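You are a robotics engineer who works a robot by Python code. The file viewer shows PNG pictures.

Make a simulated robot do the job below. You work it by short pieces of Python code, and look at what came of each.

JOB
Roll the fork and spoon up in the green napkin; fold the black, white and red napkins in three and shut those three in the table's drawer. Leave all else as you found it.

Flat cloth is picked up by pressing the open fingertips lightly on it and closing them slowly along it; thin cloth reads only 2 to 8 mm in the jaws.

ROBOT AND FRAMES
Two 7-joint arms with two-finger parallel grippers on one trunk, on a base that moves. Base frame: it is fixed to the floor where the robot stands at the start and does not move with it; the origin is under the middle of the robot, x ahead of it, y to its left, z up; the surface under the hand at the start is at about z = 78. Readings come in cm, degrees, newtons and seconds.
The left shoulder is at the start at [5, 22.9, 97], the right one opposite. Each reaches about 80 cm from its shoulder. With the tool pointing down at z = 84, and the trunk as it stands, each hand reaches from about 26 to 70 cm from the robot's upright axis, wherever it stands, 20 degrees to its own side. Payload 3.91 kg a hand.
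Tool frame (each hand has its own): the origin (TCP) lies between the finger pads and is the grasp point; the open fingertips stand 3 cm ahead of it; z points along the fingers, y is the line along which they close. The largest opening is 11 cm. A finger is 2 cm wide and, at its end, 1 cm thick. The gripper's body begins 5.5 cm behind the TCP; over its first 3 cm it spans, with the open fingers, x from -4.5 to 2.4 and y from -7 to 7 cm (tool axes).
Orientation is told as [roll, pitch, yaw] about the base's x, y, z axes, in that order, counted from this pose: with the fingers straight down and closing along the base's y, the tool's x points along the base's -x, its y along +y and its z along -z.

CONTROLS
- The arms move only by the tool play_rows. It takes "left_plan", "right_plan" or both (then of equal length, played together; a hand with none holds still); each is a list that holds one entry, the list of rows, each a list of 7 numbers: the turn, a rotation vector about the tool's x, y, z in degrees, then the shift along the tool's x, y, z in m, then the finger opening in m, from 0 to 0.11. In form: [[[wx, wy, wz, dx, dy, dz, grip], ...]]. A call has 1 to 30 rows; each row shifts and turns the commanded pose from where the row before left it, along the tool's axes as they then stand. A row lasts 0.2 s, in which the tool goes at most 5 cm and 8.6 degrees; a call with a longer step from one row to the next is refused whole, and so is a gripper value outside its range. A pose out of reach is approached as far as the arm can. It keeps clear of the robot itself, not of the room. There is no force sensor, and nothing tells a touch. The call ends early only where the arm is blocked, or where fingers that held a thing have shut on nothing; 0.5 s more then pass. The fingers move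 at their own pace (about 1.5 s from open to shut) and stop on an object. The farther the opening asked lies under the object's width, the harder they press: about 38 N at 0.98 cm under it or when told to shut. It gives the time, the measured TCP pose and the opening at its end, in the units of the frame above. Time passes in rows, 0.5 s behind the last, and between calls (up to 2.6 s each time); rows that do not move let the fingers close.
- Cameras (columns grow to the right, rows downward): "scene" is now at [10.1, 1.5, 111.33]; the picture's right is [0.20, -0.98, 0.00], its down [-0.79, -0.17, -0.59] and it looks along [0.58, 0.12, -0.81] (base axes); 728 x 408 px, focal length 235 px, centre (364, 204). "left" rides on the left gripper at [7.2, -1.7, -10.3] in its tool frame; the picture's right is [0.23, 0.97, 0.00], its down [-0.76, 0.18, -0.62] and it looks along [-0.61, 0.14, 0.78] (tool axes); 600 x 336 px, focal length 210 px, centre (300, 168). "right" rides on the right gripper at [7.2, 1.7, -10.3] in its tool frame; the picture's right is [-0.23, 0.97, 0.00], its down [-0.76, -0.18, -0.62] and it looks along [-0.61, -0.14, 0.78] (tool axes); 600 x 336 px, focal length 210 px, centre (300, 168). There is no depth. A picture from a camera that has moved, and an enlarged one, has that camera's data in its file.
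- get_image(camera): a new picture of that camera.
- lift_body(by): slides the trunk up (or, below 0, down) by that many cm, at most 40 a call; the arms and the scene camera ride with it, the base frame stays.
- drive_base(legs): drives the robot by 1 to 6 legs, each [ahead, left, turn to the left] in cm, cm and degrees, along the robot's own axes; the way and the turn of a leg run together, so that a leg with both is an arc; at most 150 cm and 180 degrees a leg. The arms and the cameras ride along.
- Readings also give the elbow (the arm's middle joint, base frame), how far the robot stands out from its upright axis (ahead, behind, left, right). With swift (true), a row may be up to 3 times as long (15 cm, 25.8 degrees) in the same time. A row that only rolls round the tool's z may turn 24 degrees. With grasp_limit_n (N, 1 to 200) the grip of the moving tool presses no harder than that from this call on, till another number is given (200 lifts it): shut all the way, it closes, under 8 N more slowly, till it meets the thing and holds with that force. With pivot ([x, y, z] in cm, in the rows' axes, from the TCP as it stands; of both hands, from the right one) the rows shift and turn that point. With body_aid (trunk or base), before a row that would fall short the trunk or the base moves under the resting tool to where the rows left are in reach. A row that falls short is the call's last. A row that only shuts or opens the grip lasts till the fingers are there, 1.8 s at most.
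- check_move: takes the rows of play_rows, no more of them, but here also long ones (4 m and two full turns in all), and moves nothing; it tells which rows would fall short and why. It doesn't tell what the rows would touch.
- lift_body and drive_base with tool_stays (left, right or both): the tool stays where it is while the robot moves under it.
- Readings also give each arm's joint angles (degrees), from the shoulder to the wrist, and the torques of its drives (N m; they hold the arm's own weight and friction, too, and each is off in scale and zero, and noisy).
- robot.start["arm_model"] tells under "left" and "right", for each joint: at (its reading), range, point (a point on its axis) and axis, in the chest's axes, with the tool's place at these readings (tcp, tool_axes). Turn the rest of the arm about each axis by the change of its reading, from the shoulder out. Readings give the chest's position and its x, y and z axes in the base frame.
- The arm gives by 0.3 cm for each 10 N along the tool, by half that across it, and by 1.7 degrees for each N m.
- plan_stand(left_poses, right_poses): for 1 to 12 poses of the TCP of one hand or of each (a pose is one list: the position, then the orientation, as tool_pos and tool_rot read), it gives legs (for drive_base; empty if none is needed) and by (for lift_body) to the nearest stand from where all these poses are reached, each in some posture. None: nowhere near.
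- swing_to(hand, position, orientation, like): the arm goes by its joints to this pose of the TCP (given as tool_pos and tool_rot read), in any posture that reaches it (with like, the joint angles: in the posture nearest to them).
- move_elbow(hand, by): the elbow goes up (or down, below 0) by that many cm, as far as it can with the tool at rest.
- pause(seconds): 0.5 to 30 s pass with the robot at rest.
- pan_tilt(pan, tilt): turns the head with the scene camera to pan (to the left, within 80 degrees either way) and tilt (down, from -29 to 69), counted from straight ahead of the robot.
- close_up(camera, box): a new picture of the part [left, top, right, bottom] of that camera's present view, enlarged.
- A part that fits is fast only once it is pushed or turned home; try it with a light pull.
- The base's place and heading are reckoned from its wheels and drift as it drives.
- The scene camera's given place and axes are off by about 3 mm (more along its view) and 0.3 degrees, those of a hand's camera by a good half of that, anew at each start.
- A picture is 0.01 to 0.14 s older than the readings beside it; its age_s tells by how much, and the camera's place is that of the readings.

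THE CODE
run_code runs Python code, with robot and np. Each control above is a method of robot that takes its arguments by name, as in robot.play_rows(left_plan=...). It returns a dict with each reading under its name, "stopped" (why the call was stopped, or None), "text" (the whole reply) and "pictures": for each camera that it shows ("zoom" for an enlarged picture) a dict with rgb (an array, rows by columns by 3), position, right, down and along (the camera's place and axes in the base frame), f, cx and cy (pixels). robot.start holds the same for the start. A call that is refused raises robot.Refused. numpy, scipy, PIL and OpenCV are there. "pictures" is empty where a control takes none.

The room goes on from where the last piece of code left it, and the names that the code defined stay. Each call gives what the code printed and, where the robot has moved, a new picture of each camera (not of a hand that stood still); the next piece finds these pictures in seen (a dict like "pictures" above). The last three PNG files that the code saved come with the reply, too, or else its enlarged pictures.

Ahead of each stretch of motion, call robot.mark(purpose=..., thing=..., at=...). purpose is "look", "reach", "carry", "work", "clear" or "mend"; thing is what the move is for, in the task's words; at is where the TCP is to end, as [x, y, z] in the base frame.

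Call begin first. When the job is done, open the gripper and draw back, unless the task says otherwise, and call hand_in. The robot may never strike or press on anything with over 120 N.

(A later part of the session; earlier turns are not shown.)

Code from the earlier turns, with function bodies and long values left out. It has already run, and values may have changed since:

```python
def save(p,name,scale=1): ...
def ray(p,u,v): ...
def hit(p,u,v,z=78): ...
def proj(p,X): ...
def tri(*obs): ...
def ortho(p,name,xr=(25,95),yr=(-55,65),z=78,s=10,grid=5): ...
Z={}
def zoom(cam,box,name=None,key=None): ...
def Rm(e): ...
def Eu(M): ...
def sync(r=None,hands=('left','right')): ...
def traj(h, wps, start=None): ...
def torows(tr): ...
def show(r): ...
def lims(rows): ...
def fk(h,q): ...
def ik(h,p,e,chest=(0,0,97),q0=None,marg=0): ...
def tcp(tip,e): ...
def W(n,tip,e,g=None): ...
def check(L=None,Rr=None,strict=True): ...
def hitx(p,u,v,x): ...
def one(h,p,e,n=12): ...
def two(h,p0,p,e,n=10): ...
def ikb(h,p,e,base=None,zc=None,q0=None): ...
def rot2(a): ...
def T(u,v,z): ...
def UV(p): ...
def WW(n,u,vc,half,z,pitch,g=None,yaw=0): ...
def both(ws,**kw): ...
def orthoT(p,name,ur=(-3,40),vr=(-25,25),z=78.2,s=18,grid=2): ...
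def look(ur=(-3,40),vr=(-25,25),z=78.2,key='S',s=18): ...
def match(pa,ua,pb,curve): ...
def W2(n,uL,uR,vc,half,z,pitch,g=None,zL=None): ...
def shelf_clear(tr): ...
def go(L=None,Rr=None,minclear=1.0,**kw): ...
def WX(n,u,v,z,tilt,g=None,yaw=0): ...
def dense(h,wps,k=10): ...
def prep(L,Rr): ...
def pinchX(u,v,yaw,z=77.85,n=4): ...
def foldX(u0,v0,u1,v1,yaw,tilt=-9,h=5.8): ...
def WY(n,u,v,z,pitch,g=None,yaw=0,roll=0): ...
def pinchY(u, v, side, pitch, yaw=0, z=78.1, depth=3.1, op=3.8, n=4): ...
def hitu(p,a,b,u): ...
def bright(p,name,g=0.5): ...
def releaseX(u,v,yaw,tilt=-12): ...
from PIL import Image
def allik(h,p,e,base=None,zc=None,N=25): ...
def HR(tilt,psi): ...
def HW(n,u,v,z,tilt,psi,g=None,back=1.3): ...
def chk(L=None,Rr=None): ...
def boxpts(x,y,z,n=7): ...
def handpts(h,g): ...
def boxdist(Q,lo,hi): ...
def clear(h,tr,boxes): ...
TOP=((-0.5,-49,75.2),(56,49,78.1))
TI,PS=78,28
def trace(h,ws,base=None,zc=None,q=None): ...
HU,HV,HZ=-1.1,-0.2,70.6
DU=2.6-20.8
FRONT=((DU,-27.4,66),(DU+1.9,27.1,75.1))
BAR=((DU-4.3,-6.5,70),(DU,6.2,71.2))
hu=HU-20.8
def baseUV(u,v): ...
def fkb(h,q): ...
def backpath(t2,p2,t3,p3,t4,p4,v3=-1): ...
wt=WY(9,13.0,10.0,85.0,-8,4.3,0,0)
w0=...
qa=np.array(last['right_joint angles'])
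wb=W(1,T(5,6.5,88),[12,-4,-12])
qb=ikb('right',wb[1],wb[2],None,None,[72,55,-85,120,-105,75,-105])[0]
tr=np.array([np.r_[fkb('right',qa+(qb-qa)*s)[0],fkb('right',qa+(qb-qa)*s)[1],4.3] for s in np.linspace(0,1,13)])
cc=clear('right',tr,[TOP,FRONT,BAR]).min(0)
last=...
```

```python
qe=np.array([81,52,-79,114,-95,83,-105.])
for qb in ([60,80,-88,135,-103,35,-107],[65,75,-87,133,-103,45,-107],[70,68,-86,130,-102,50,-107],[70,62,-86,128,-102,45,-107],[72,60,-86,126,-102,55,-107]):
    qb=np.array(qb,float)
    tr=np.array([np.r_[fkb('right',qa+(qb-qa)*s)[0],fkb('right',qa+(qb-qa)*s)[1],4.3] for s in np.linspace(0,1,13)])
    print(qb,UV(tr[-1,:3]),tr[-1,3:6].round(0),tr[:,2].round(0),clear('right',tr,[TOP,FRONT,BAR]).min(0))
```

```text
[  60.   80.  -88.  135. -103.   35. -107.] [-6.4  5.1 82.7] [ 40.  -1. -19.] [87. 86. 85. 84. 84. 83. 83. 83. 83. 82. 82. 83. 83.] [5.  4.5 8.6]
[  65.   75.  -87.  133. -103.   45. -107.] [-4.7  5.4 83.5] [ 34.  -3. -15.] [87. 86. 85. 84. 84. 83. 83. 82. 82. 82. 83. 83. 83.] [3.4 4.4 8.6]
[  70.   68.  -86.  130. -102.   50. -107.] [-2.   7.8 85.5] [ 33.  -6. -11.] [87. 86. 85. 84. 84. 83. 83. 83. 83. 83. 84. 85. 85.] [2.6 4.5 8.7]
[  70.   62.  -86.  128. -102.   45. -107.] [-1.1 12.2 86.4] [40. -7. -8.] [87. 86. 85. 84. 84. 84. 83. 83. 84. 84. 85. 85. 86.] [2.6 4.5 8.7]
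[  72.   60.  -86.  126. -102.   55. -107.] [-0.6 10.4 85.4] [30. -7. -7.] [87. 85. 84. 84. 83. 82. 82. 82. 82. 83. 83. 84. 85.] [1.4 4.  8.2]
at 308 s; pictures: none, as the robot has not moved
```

```python
qb=np.array([70,72,-86,133,-102,48,-107.]); pB,eB,_=fkb('right',qb)
tr=np.array([np.r_[fkb('right',qa+(qb-qa)*s)[0],fkb('right',qa+(qb-qa)*s)[1],4.3] for s in np.linspace(0,1,13)])
cc=clear('right',tr,[TOP,FRONT,BAR]).min(0); print(UV(pB),eB,tr[:,2].round(0),cc)
if cc.min()>2.8:
    robot.mark(purpose='reach',thing='red napkin',at=list(WY(1,13.0,10.0,78.1,-8)[1]))
    last=robot.swing_to(hand='right',position=[float(x) for x in pB],orientation=[float(x) for x in eB],like=[float(x) for x in qb]); sync(hands=('right',)); show(last)
    go(None,[WY(8,13.2,10.0,83.5,-8,4.3,0,0)])
    look(ur=(-5,34),vr=(-1,47))
```

```text
[-3.   6.9 86.2] [ 34.74115812  -7.00850928 -12.06027226] [87. 86. 85. 85. 84. 84. 84. 84. 84. 84. 85. 85. 86.] [3.7 4.9 9.1]
t 310.7 stopped None
  left [47.95, 43.85, 86.95] [-0.2, -8.0, 2.0] w 4.23 | cmd [47.9  43.88 86.97] [ 0.  -8.   2.3] | q [105.2, 28.5, -118.6, 91.8, 96.3, -64.6, 59.6]
  right [33.26, 13.5, 86.24] [34.7, -7.1, -11.9] w 4.29 | cmd [33.26 13.5  86.24] [ 34.7  -7.1 -11.9] | q [68.0, 72.1, -84.5, 134.1, -103.6, 48.4, -105.9]
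t 312.7 stopped None
  left [47.95, 43.86, 86.96] [-0.2, -8.0, 2.0] w 4.23 | cmd [47.9  43.88 86.97] [ 0.  -8.   2.3] | q [105.3, 28.5, -118.5, 91.8, 96.4, -64.7, 59.5]
  right [49.0, 17.32, 86.43] [0.1, -7.8, 2.3] w 4.29 | cmd [48.97 17.3  86.47] [ 0.  -8.   2.3] | q [84.4, 32.8, -89.9, 92.1, -101.6, 83.2, -119.6]
at 313 s; pictures: scene, right, a.png, b.png
```

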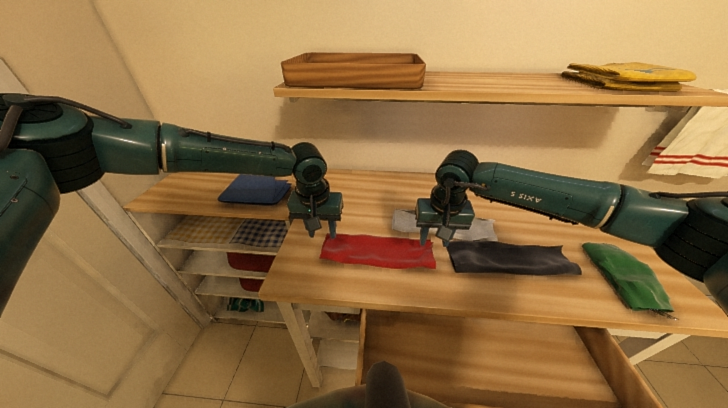

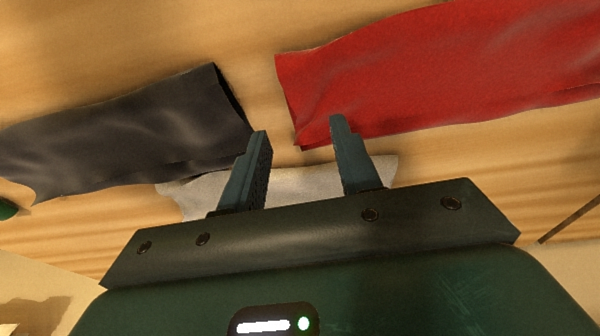

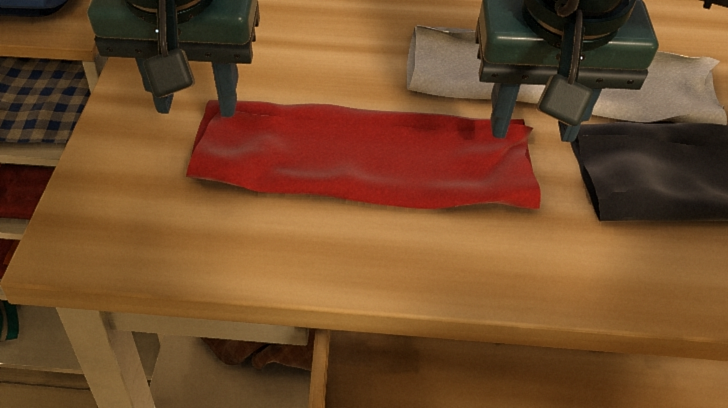

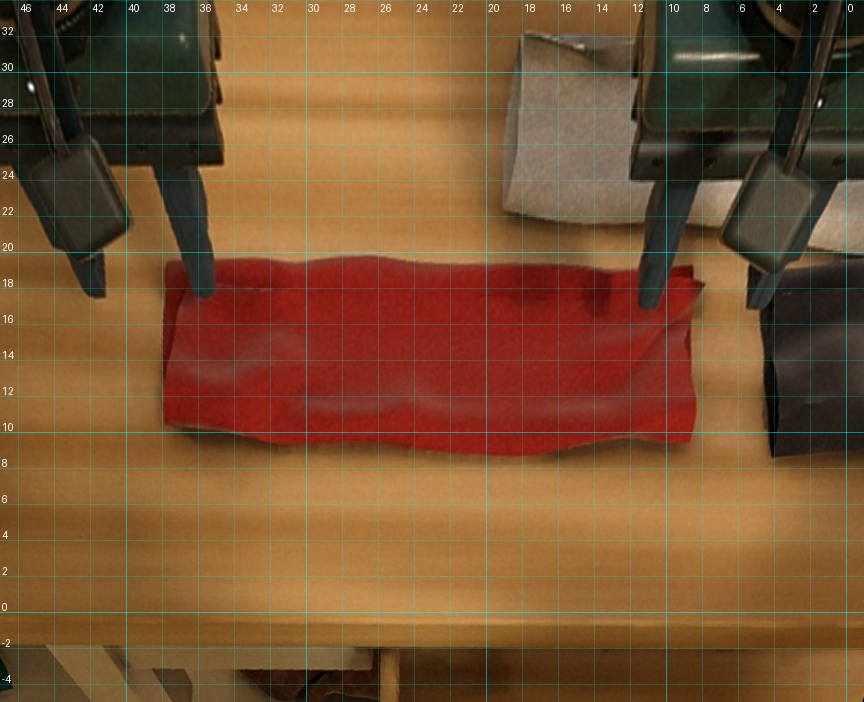

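```python
pl=zoom('left',[220,30,380,170],None,'L'); pr=zoom('right',[220,30,380,170],None,'R')
orthoT(pl,'l.png',(7,22),(30,42),78.5,s=45,grid=1); orthoT(pr,'r.png',(7,22),(3,15),78.5,s=45,grid=1)
```

```text
at 313 s; pictures: l.png, r.png
```

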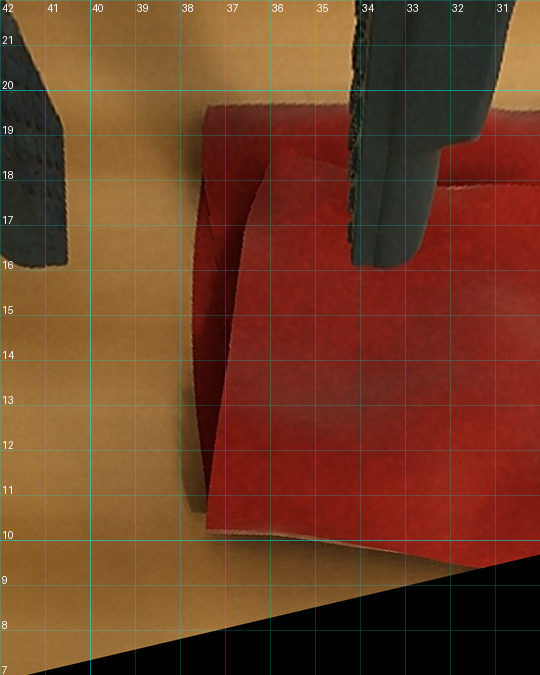

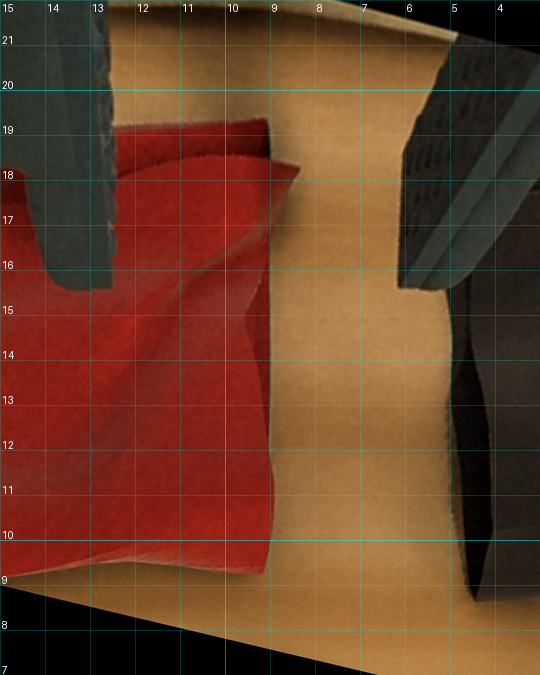

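```python
def pinchE(u,v,side,pitch,yaw=0,z=78.15,depth=3.4,op=4.1,n=5,shift=1.45):
    e1=np.array([np.cos(np.radians(yaw)),np.sin(np.radians(yaw))]);e2=np.array([-e1[1],e1[0]])
    p0=np.array([u,v])-side*(depth-op/2)*e2; p1=p0-side*shift*e2
    return [WY(n,*p0,z,pitch,op,yaw,-side*4),(1,None,None,None),WY(8,*p1,z,pitch,0,yaw,-side*2),(1,None,None,None)],p1
wl,pL=pinchE(13.7,37.7,1,-8); wr,pR=pinchE(13.3,9.0,-1,-8); print(pL,pR)
robot.mark(purpose='reach',thing='red napkin',at=list(wl[2][1]))
go(wl,wr,grasp_limit_n=30)
if min(last['left_gripper_width'],last['right_gripper_width'])>0.1:
    robot.mark(purpose='carry',thing='red napkin',at=list(T(-9.7,12,71)))
    go([WY(5,pL[0]-0.5,pL[1]+0.2,82.5,-6,None,0,0)],[WY(5,pR[0]-0.5,pR[1]-0.2,82.5,-6,None,0,0)])
look(ur=(-5,34),vr=(-1,47))
```

```text
[13.7 34.9] [13.3 11.8]
t 316.2 stopped None
  left [48.57, 42.3, 81.47] [-1.9, -8.1, 2.1] w 0.26 | cmd [48.47 42.31 81.12] [-2.  -8.   2.3] | q [98.3, 25.1, -119.6, 87.3, 92.9, -58.8, 60.5]
  right [49.02, 19.03, 81.44] [2.1, -8.1, 2.3] w 0.35 | cmd [49.   19.   81.12] [ 2.  -8.   2.3] | q [79.0, 30.2, -91.6, 88.9, -105.4, 76.9, -119.2]
t 317.5 stopped None
  left [48.04, 42.25, 85.5] [-0.3, -5.8, 2.0] w 0.26 | cmd [48.07 42.39 85.48] [ 0.  -6.   2.3] | q [102.1, 25.7, -116.9, 88.5, 97.1, -65.8, 59.2]
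  right [48.56, 18.95, 85.49] [0.2, -6.2, 2.4] w 0.35 | cmd [48.61 18.89 85.48] [ 0.  -6.   2.3] | q [83.2, 29.9, -90.0, 90.2, -101.2, 83.5, -118.8]
at 318 s; pictures: scene, right, left, a.png, b.png
```

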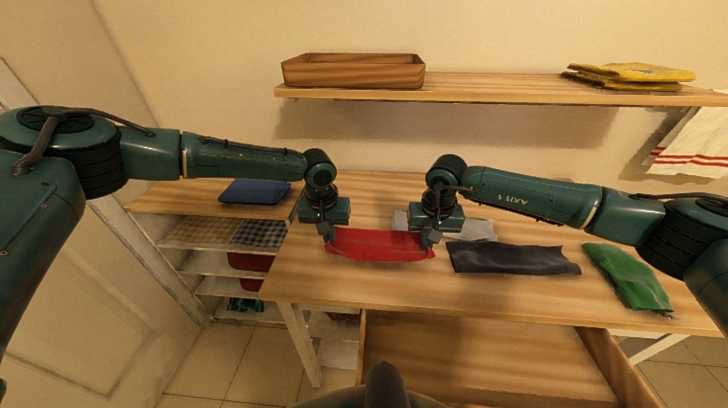

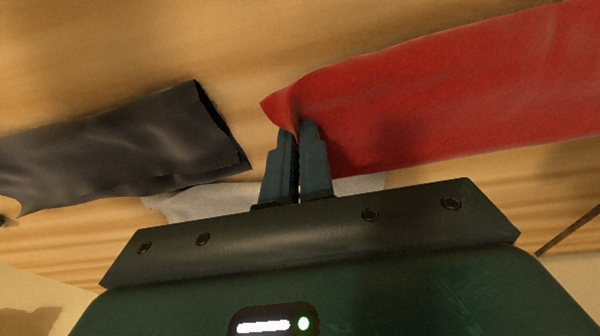

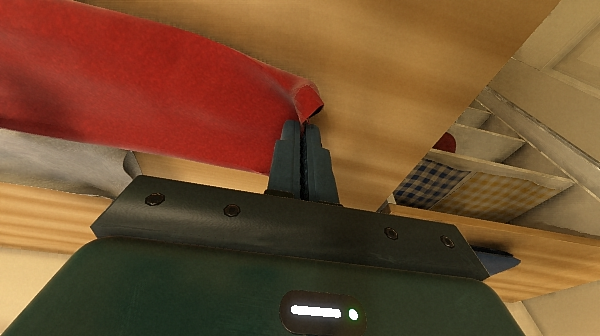

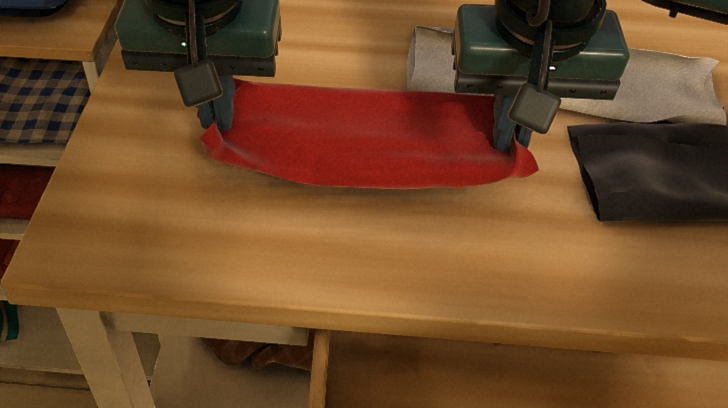

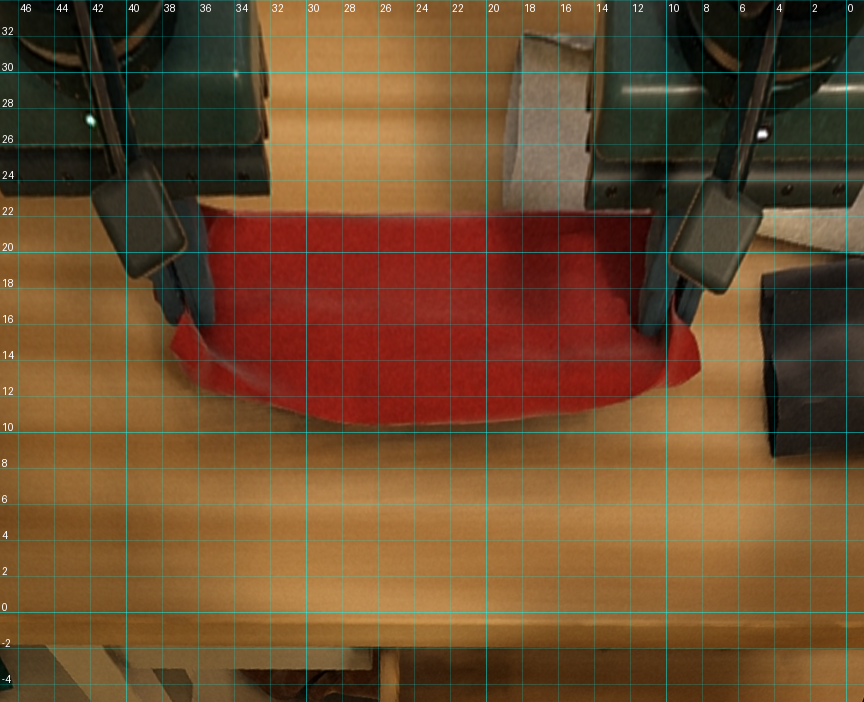

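```python
pl=zoom('left',[220,40,380,190],None,'L'); pr=zoom('right',[220,40,380,190],None,'R')
bright(pl,'l.png',0.7); bright(pr,'r.png',0.7)
ps=zoom('scene',[310,215,450,275],None,'S2'); bright(ps,'s.png',0.7)
```

```text
at 318 s; pictures: l.png, r.png, s.png
```

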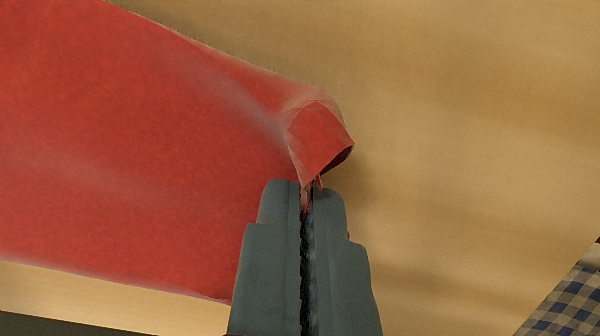

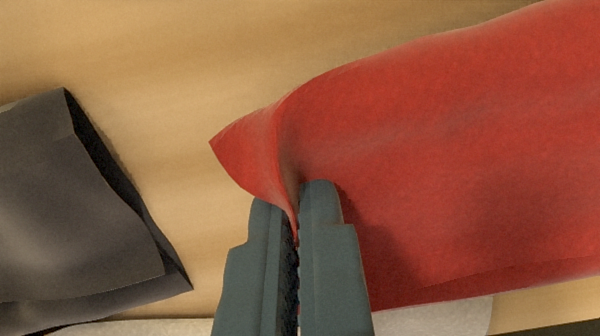

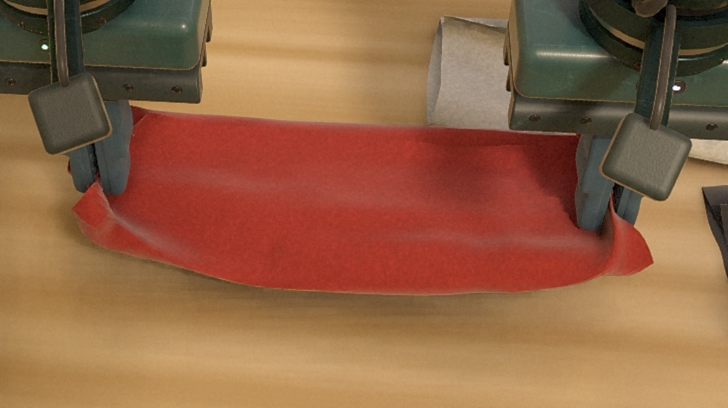

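```python
hs=(pL[1]-pR[1]+0.5)/2; vc=(pL[1]+pR[1])/2
robot.mark(purpose='carry',thing='red napkin',at=list(T(-9.7,-1.5+hs,71)))
both([WW(8,-4.0,vc,hs,84.0,-3)])
last=robot.drive_base(legs=[[-4.2,-3,0],[0,-21.8,0]]); sync(); show(last)
print(last['text'][:300]); print(UV(last['chest position']),UV(last['left_tool_pos']),UV(last['right_tool_pos']),last['robot x, y, heading'])
last=robot.pan_tilt(pan=0,tilt=52)
```

```text
t 320.0 stopped None
  left [31.11, 41.7, 86.96] [-0.3, -3.0, 2.2] w 0.26 | cmd [31.04 41.75 87.  ] [ 0.  -3.   2.3] | q [111.5, 35.0, -120.7, 126.6, 90.9, -65.0, 86.8]
  right [32.02, 18.17, 87.0] [0.3, -3.1, 2.3] w 0.35 | cmd [31.98 18.17 87.  ] [ 0.  -3.   2.3] | q [82.5, 40.3, -89.6, 126.7, -100.3, 89.3, -93.2]
t 323.1 stopped None
  left [27.89, 16.66, 86.97] [-0.3, -3.0, 2.3] w 0.26 | cmd [27.89 16.66 86.97] [-0.3 -3.   2.3] | q [111.6, 35.0, -120.7, 126.6, 90.9, -65.0, 86.8]
  right [28.9, -6.82, 86.99] [0.3, -3.1, 2.4] w 0.35 | cmd [28.9  -6.82 86.99] [ 0.3 -3.1  2.4] | q [82.5, 40.1, -89.6, 126.5, -100.3, 89.3, -93.2]
t: 323.1
left_tool_pos: [27.89, 16.66, 86.97]
left_tool_rot: [-0.3, -3.0, 2.3]
left_gripper_width: 0.26
left_joint angles: [111.6, 35.0, -120.7, 126.6, 90.9, -65.0, 86.8]
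left_joint torques: [7.15, 0.03, 4.31, -1.14, -0.26, -0.08, 0.09]
left_elbow: [21.59, 43.61, 118.3]
right_tool_pos: [28.9, -6.82,
[-43.   -2.2 109.6] [-8.3 10.2 87. ] [ -8.2 -13.3  87. ] [-6.19, 2.74, 2.6]
at 325 s; pictures: scene, right, left
```

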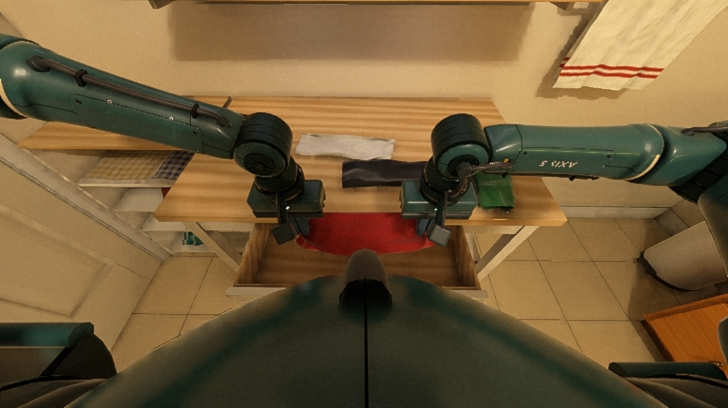

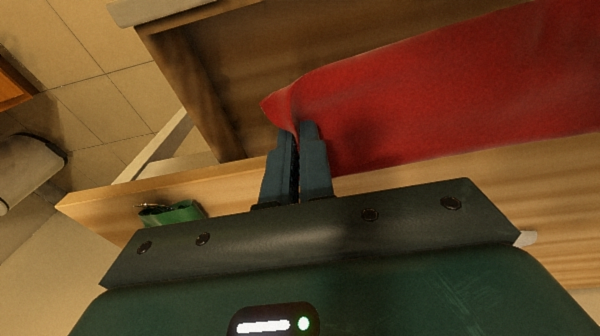

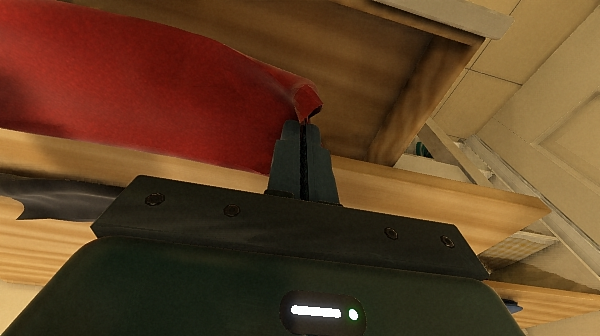

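```python
pl=zoom('left',[330,0,540,170],None,'L'); pr=zoom('right',[90,0,300,170],None,'R')
bright(pl,'l.png',0.55); bright(pr,'r.png',0.55)
ps=zoom('scene',[215,200,505,310],None,'S2'); bright(ps,'s.png',0.7)
```

```text
at 325 s; pictures: l.png, r.png, s.png
```

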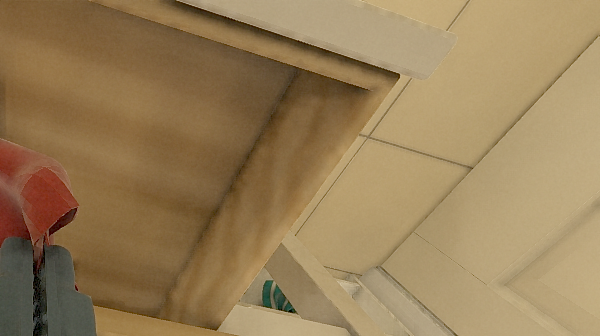

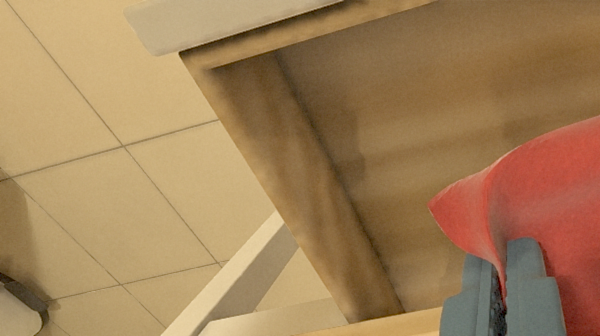

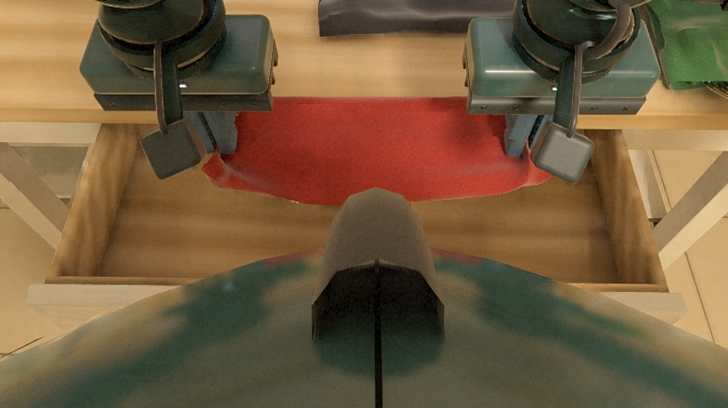

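```python
S2=Z['S2'];L_=Z['L'];R_=Z['R']
a,e=tri((L_,371,91),(S2,57,276)); print('inner top L',UV(a),e)
b,e=tri((R_,208,69),(S2,653,283)); print('inner top R',UV(b),e)
for z in (66,66.5,67,67.5,68):
    print(z,UV(hit(L_,296,72,z)),UV(hit(L_,162,312,z)),UV(hit(S2,102,270,z)),'|',UV(hit(R_,277,55,z)),UV(hit(R_,403,312,z)),UV(hit(S2,617,275,z)))
print('rim',UV(hit(L_,160,319,78.1)),UV(hit(R_,380,319,78.1)))
```

```text
inner top L [-15.2  25.2  73.8] [0.07, 0.07]
inner top R [-15.6 -25.5  74.4] [0.05, 0.05]
66 [-14.7  25.5  66. ] [ 5.4 25.7 66. ] [-11.9  25.1  66. ] | [-15.1 -26.   66. ] [  6.  -26.4  66. ] [-12. -26.  66.]
66.5 [-14.7  25.3  66.5] [ 5.1 25.4 66.5] [-12.1  24.9  66.5] | [-15.1 -25.8  66.5] [  5.6 -26.1  66.5] [-12.1 -25.8  66.5]
67 [-14.8  25.   67. ] [ 4.7 25.1 67. ] [-12.3  24.7  67. ] | [-15.1 -25.6  67. ] [  5.3 -25.9  67. ] [-12.3 -25.6  67. ]
67.5 [-14.8  24.7  67.5] [ 4.4 24.8 67.5] [-12.5  24.4  67.5] | [-15.1 -25.3  67.5] [  4.9 -25.7  67.5] [-12.5 -25.4  67.5]
68 [-14.8  24.5  68. ] [ 4.  24.6 68. ] [-12.6  24.2  68. ] | [-15.1 -25.1  68. ] [  4.5 -25.4  68. ] [-12.7 -25.2  68. ]
rim [-2.4 19.1 78.1] [ -2.5 -22.1  78.1]
at 325 s; pictures: none, as the robot has not moved
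```

```python
vc=-1.2
BOXES=[TOP,((DU,-27.4,66),(DU+2.9,27.1,75.1))]
ws=[WW(3,-8.9,vc,hs,80.5,-3),WW(6,-9.2,vc,hs,71.0,-3),WW(5,-8.4,vc,hs,67.8,-3)]
trs,_,_=prep([w[0] for w in ws],[w[1] for w in ws]); print([clear(h,trs[h],BOXES).min(0) for h in trs])
robot.mark(purpose='carry',thing='red napkin',at=list(ws[-1][0][1]))
both(ws)
bright(zoom('left',[160,30,400,200]),'l.png',0.55); bright(zoom('right',[200,30,440,200]),'r.png',0.55)
bright(zoom('scene',[270,210,460,300],None,'S2'),'s.png',0.7)
```

```text
[array([3.4, 3.7]), array([3.4, 3.7])]
t 327.8 stopped None
  left [27.6, 16.95, 70.73] [-0.2, -2.9, 2.3] w 0.26 | cmd [27.62 17.05 70.8 ] [ 0.  -3.   2.3] | q [85.4, 31.4, -125.3, 114.8, 64.7, -58.2, 92.2]
  right [28.57, -6.53, 70.76] [0.2, -3.0, 2.3] w 0.35 | cmd [28.57 -6.53 70.8 ] [ 0.  -3.   2.3] | q [65.9, 36.1, -102.2, 114.3, -122.6, 74.8, -94.5]
at 328 s; pictures: scene, right, left, l.png, r.png, s.png
```

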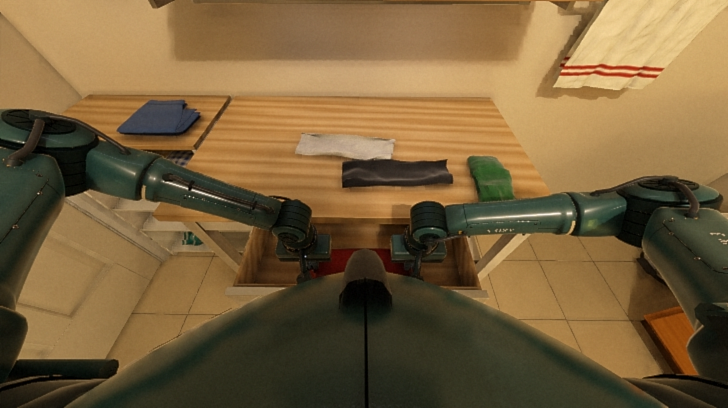

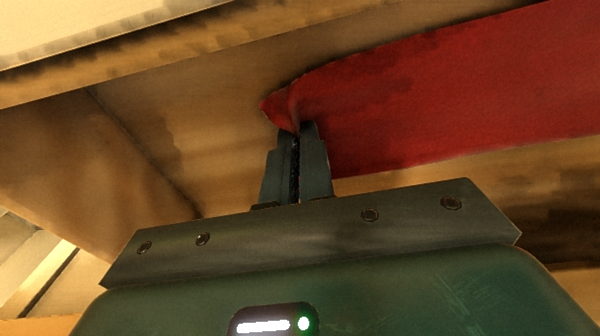

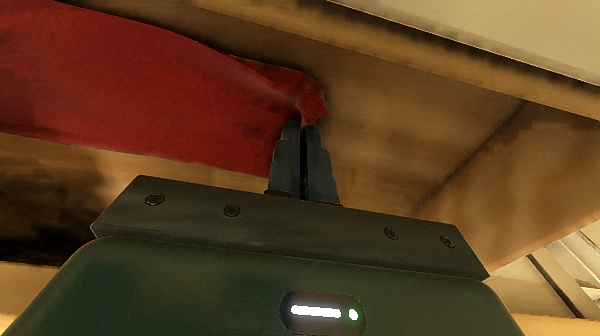

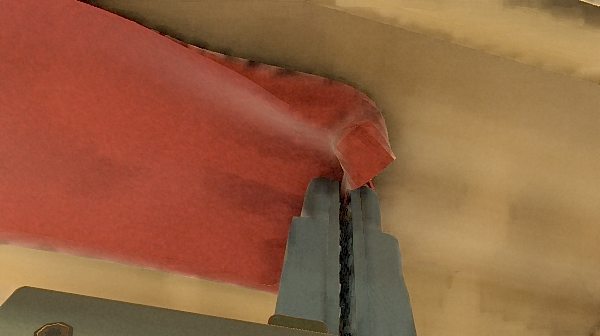

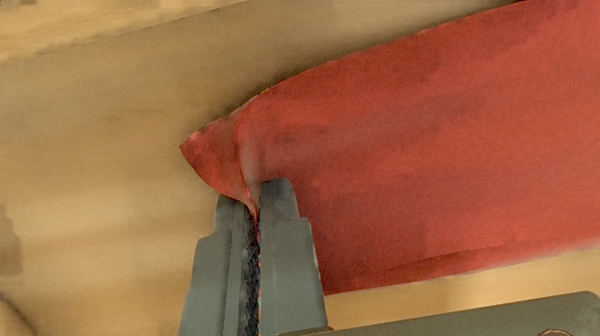

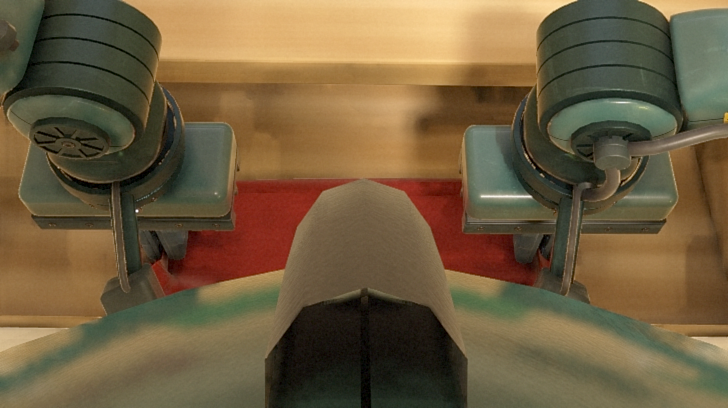

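```python
robot.mark(purpose='clear',thing='red napkin',at=list(T(-8.4,vc+hs+3,75)))
both([WW(4,-8.4,vc,hs+2.0,67.9,-3,4.0),WW(3,-8.4,vc,hs+3.4,68.8,-3,4.2),WW(3,-8.6,vc,hs+3.4,73,-3,4.2)])
bright(seen['left'],'l.png',0.55); bright(seen['right'],'r.png',0.55)
```

```text
t 330.3 stopped None
  left [27.27, 20.43, 76.06] [0.1, -3.0, 2.2] w 4.32 | cmd [27.29 20.44 76.  ] [ 0.  -3.   2.3] | q [91.4, 41.4, -122.6, 122.9, 69.1, -63.1, 86.2]
  right [28.53, -10.08, 76.01] [0.2, -3.1, 2.4] w 4.32 | cmd [28.51 -9.94 76.  ] [ 0.  -3.   2.3] | q [71.2, 44.8, -99.6, 122.9, -117.1, 78.0, -97.3]
at 330 s; pictures: scene, right, left, l.png, r.png
```

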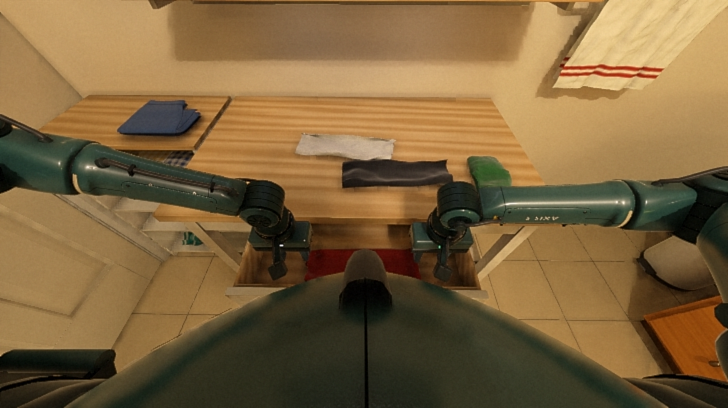

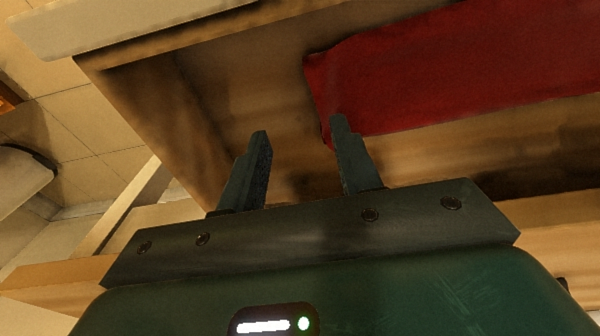

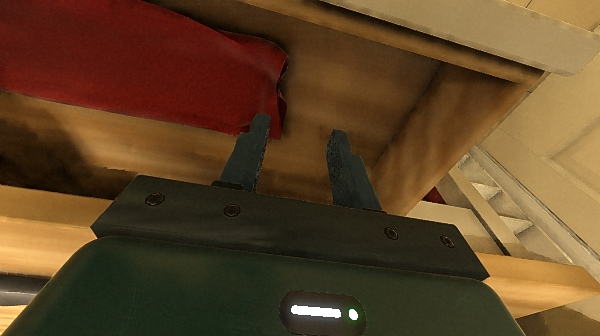

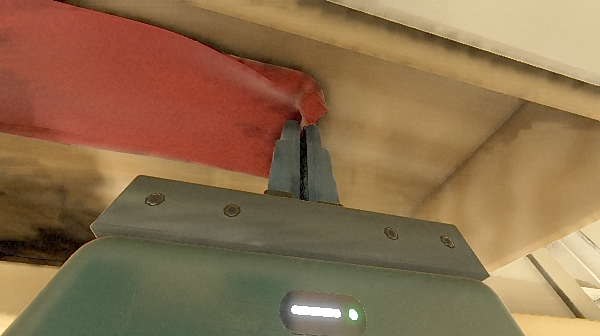

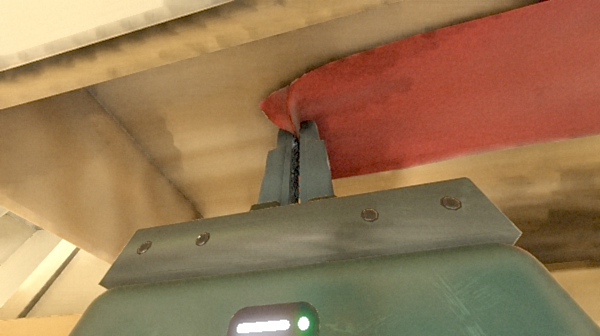

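```python
pl=zoom('left',[140,10,340,160],None,'L'); pr=zoom('right',[260,10,460,160],None,'R')
bright(pl,'l.png',0.5); bright(pr,'r.png',0.5)
ps=zoom('scene',[285,122,465,198],None,'S'); orthoT(ps,'b.png',(4,35),(-31,24),78.5,s=18)
print(UV(hit(seen['left'],287,55,67.5)),UV(hit(seen['left'],280,138,67.5)),UV(hit(seen['right'],304,55,67.5)),UV(hit(seen['right'],326,145,67.5)),UV(hit(seen['right'],600,95,67.5)),UV(hit(seen['right'],470,2,67.5)))
```

```text
[-11.9  12.2  67.5] [-4.  12.9 67.5] [-12.2 -15.2  67.5] [ -3.1 -14.8  67.5] [-2.7 10.7 67.5] [-12.8  -3.2  67.5]
at 330 s; pictures: l.png, r.png, b.png
```

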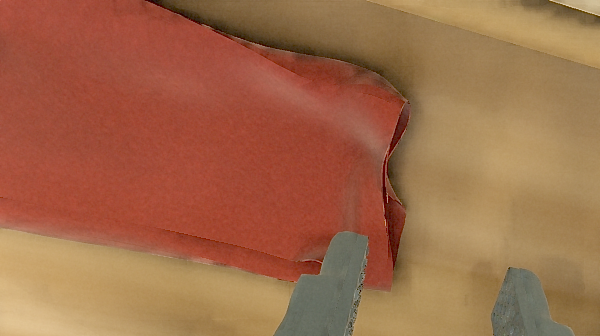

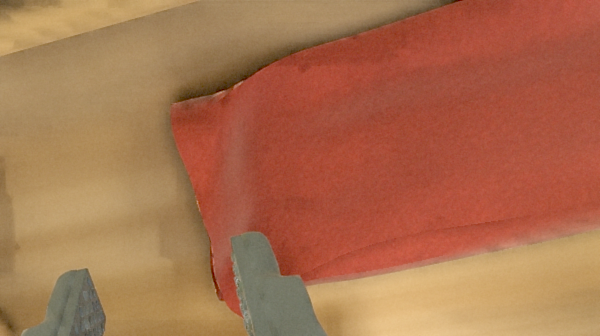

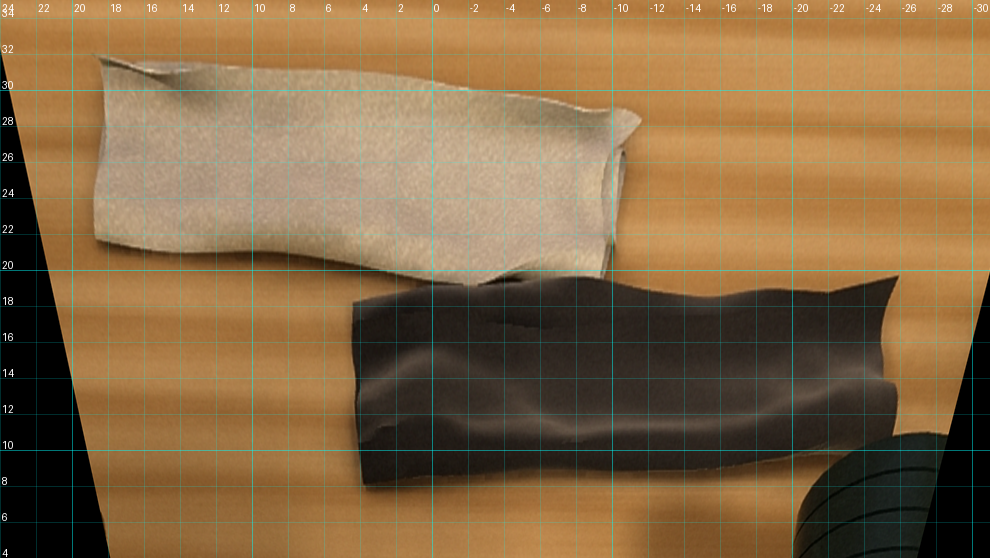

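```python
wl=[WY(4,-7.5,12,81.5,-4,4.1),WY(4,2,7,85,-7,4.1),WY(5,12.0,3.1,83.3,-8,4.1,2,-2)]
wr=[WY(4,-7.5,-17.5,81.5,-4,4.1),WY(4,2,-21,85,-7,4.1),WY(5,13.4,-24.3,83.3,-8,4.1,2,2)]
trs,_,_=prep(wl,wr); print([clear(h,trs[h],BOXES).min(0) for h in trs])
robot.mark(purpose='reach',thing='black napkin',at=list(T(12,3,81)))
go(wl,wr)
pl=zoom('left',[220,30,380,170],None,'L'); pr=zoom('right',[220,30,380,170],None,'R')
def ob(p,name,ur,vr,z=78.5,g=0.55):
    q=dict(p); q['rgb']=((np.asarray(p['rgb'])/255.)**g*255).astype(np.uint8); orthoT(q,name,ur,vr,z,s=45,grid=1)
ob(pl,'l.png',(6,21),(-3,9)); ob(pr,'r.png',(7,22),(-31,-19))
```

```text
[array([5. , 5.4]), array([5. , 5.4])]
t 333.4 stopped None
  left [48.0, 10.4, 86.27] [-1.8, -7.9, 4.4] w 4.32 | cmd [48.04 10.45 86.27] [-2.  -8.   4.3] | q [95.6, 15.7, -107.2, 76.7, 92.7, -70.8, 62.4]
  right [50.59, -17.19, 86.28] [2.0, -8.0, 4.4] w 4.32 | cmd [ 50.56 -17.08  86.27] [ 2.  -8.   4.3] | q [83.5, 41.3, -88.3, 82.8, -98.2, 79.5, -139.8]
at 333 s; pictures: scene, right, left, l.png, r.png
```

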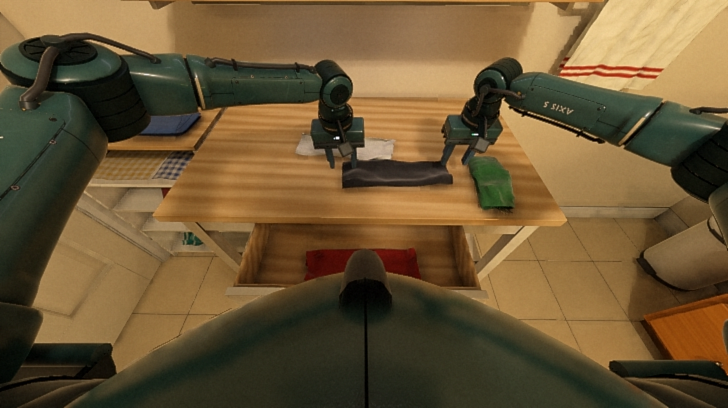

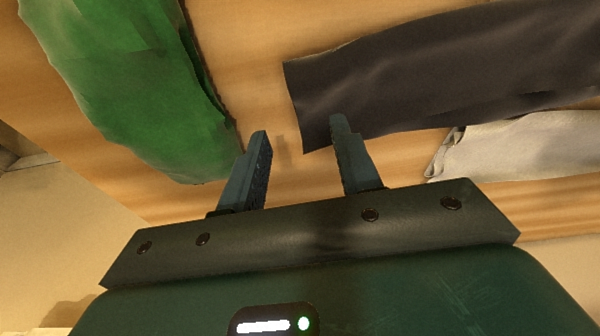

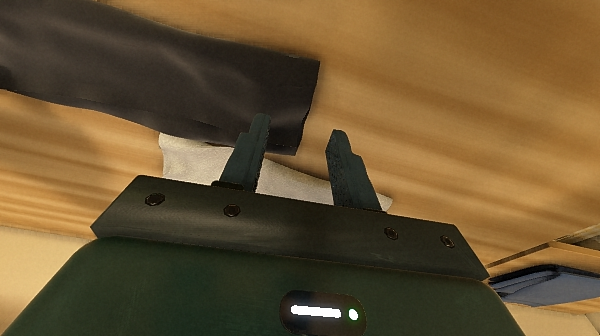

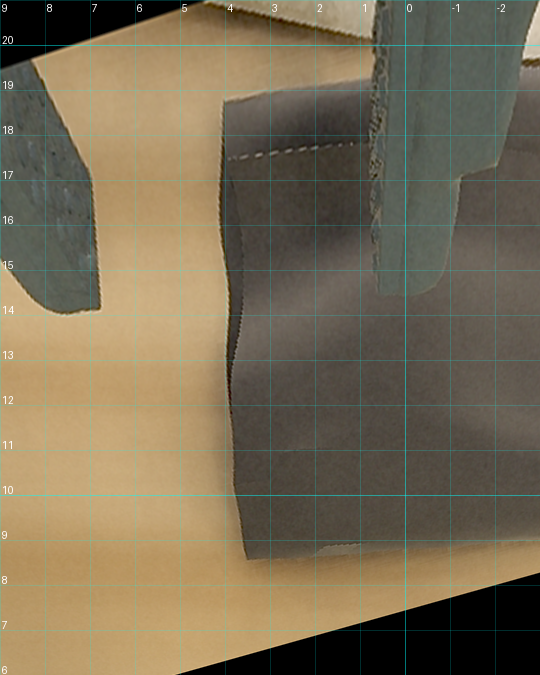

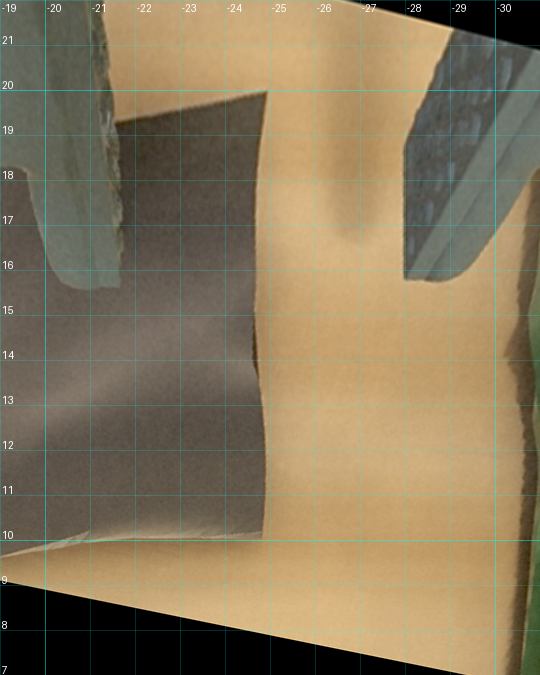

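```python
wl,pL=pinchE(12.5,3.95,1,-8,yaw=2,depth=3.5,op=4.2); wr,pR=pinchE(13.7,-24.7,-1,-8,yaw=2,depth=3.6,op=4.3); print(pL,pR)
robot.mark(purpose='reach',thing='black napkin',at=list(wl[2][1]))
go(wl,wr,grasp_limit_n=30)
if min(last['left_gripper_width'],last['right_gripper_width'])>0.1:
    robot.mark(purpose='carry',thing='black napkin',at=list(T(-8.4,10,72)))
    go([WY(5,pL[0]-1.5,pL[1]+0.5,82.5,-6,None,2,0)],[WY(5,pR[0]-1.7,pR[1]+0.1,82.5,-6,None,2,0)])
pl=zoom('left',[180,30,400,190],None,'L'); pr=zoom('right',[200,30,420,190],None,'R')
bright(pl,'l.png',0.55); bright(pr,'r.png',0.55)
ps=zoom('scene',[320,135,480,205],None,'S2'); bright(ps,'s.png',0.6)
```

```text
[12.59946357  1.10173614] [ 13.59879146 -21.8017666 ]
t 336.5 stopped None
  left [48.76, 8.47, 81.54] [-1.9, -8.3, 4.4] w 1.1 | cmd [48.72  8.48 81.12] [-2.  -8.   4.3] | q [90.5, 10.7, -109.1, 70.2, 90.4, -66.6, 62.0]
  right [50.68, -14.65, 81.4] [2.2, -8.2, 4.2] w 1.07 | cmd [ 50.65 -14.57  81.12] [ 2.  -8.   4.3] | q [78.9, 37.0, -89.9, 79.8, -101.5, 74.5, -137.5]
t 338.0 stopped None
  left [47.31, 8.77, 85.51] [0.2, -6.2, 4.2] w 1.01 | cmd [47.31  8.82 85.48] [ 0.  -6.   4.3] | q [95.4, 12.0, -108.3, 74.4, 94.2, -72.4, 63.3]
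  right [49.04, -14.44, 85.51] [-0.2, -5.9, 4.3] w 1.07 | cmd [ 49.05 -14.43  85.48] [ 0.  -6.   4.3] | q [84.3, 38.0, -90.6, 84.6, -98.5, 81.4, -134.2]
at 338 s; pictures: scene, right, left, l.png, r.png, s.png
```

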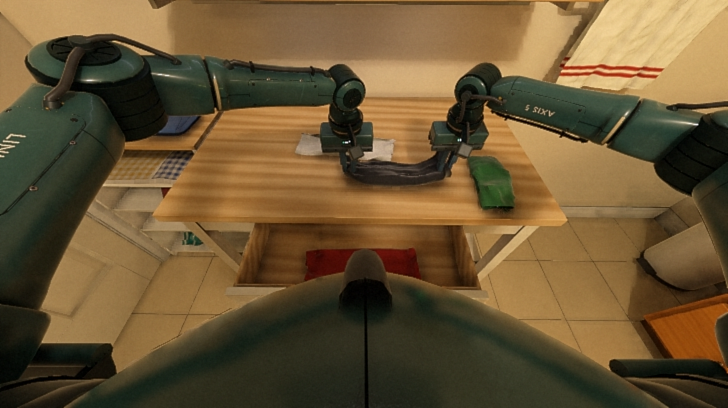

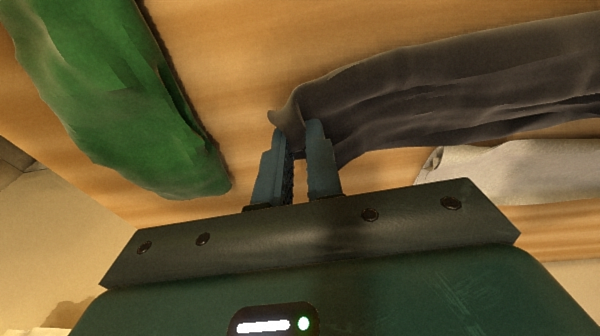

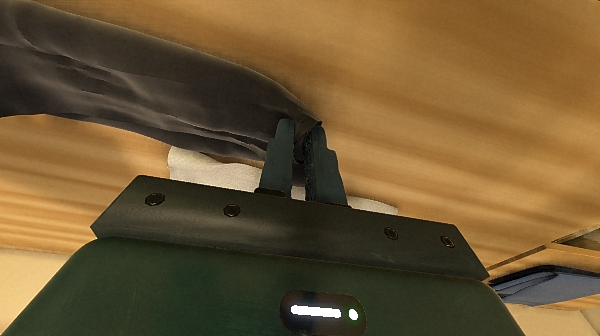

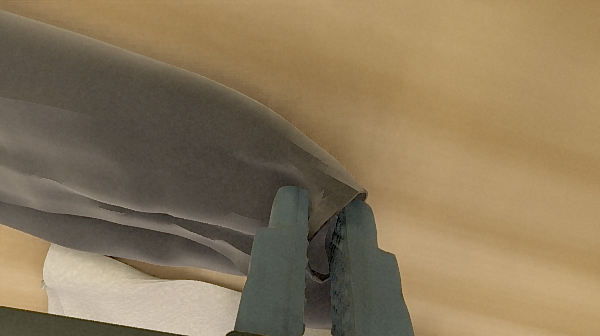

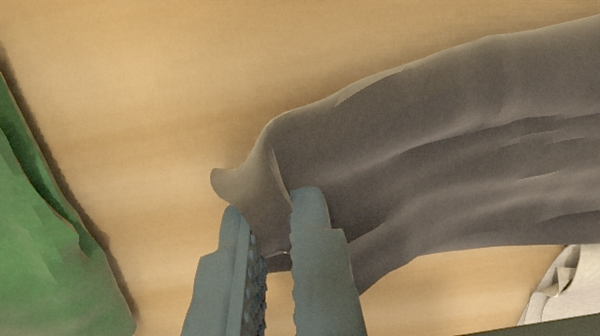

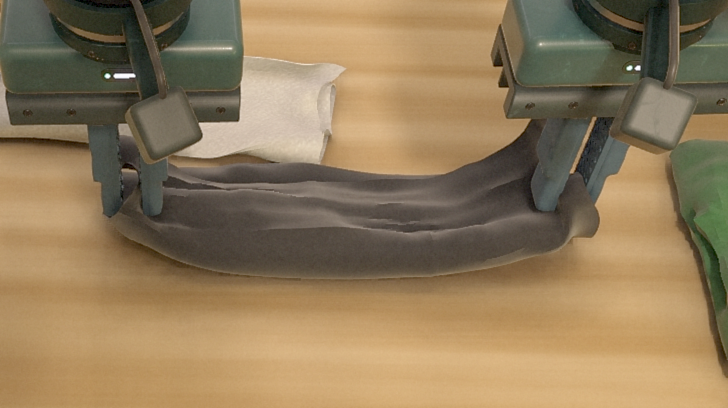

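```python
pl=zoom('left',[0,0,330,185],None,'L'); pr=zoom('right',[270,0,600,185],None,'R')
def big(p,name,g=0.5,k=2):
    a=(np.asarray(p['rgb']).astype(float)/255)**g; im=Image.fromarray((a*255).astype(np.uint8)); im.resize((im.width*k,im.height*k),Image.LANCZOS).save(name)
big(pl,'l.png'); big(pr,'r.png')
ps=zoom('scene',[335,140,460,200],None,'S2'); big(ps,'s.png',0.5)
```

```text
at 338 s; pictures: l.png, r.png, s.png
```

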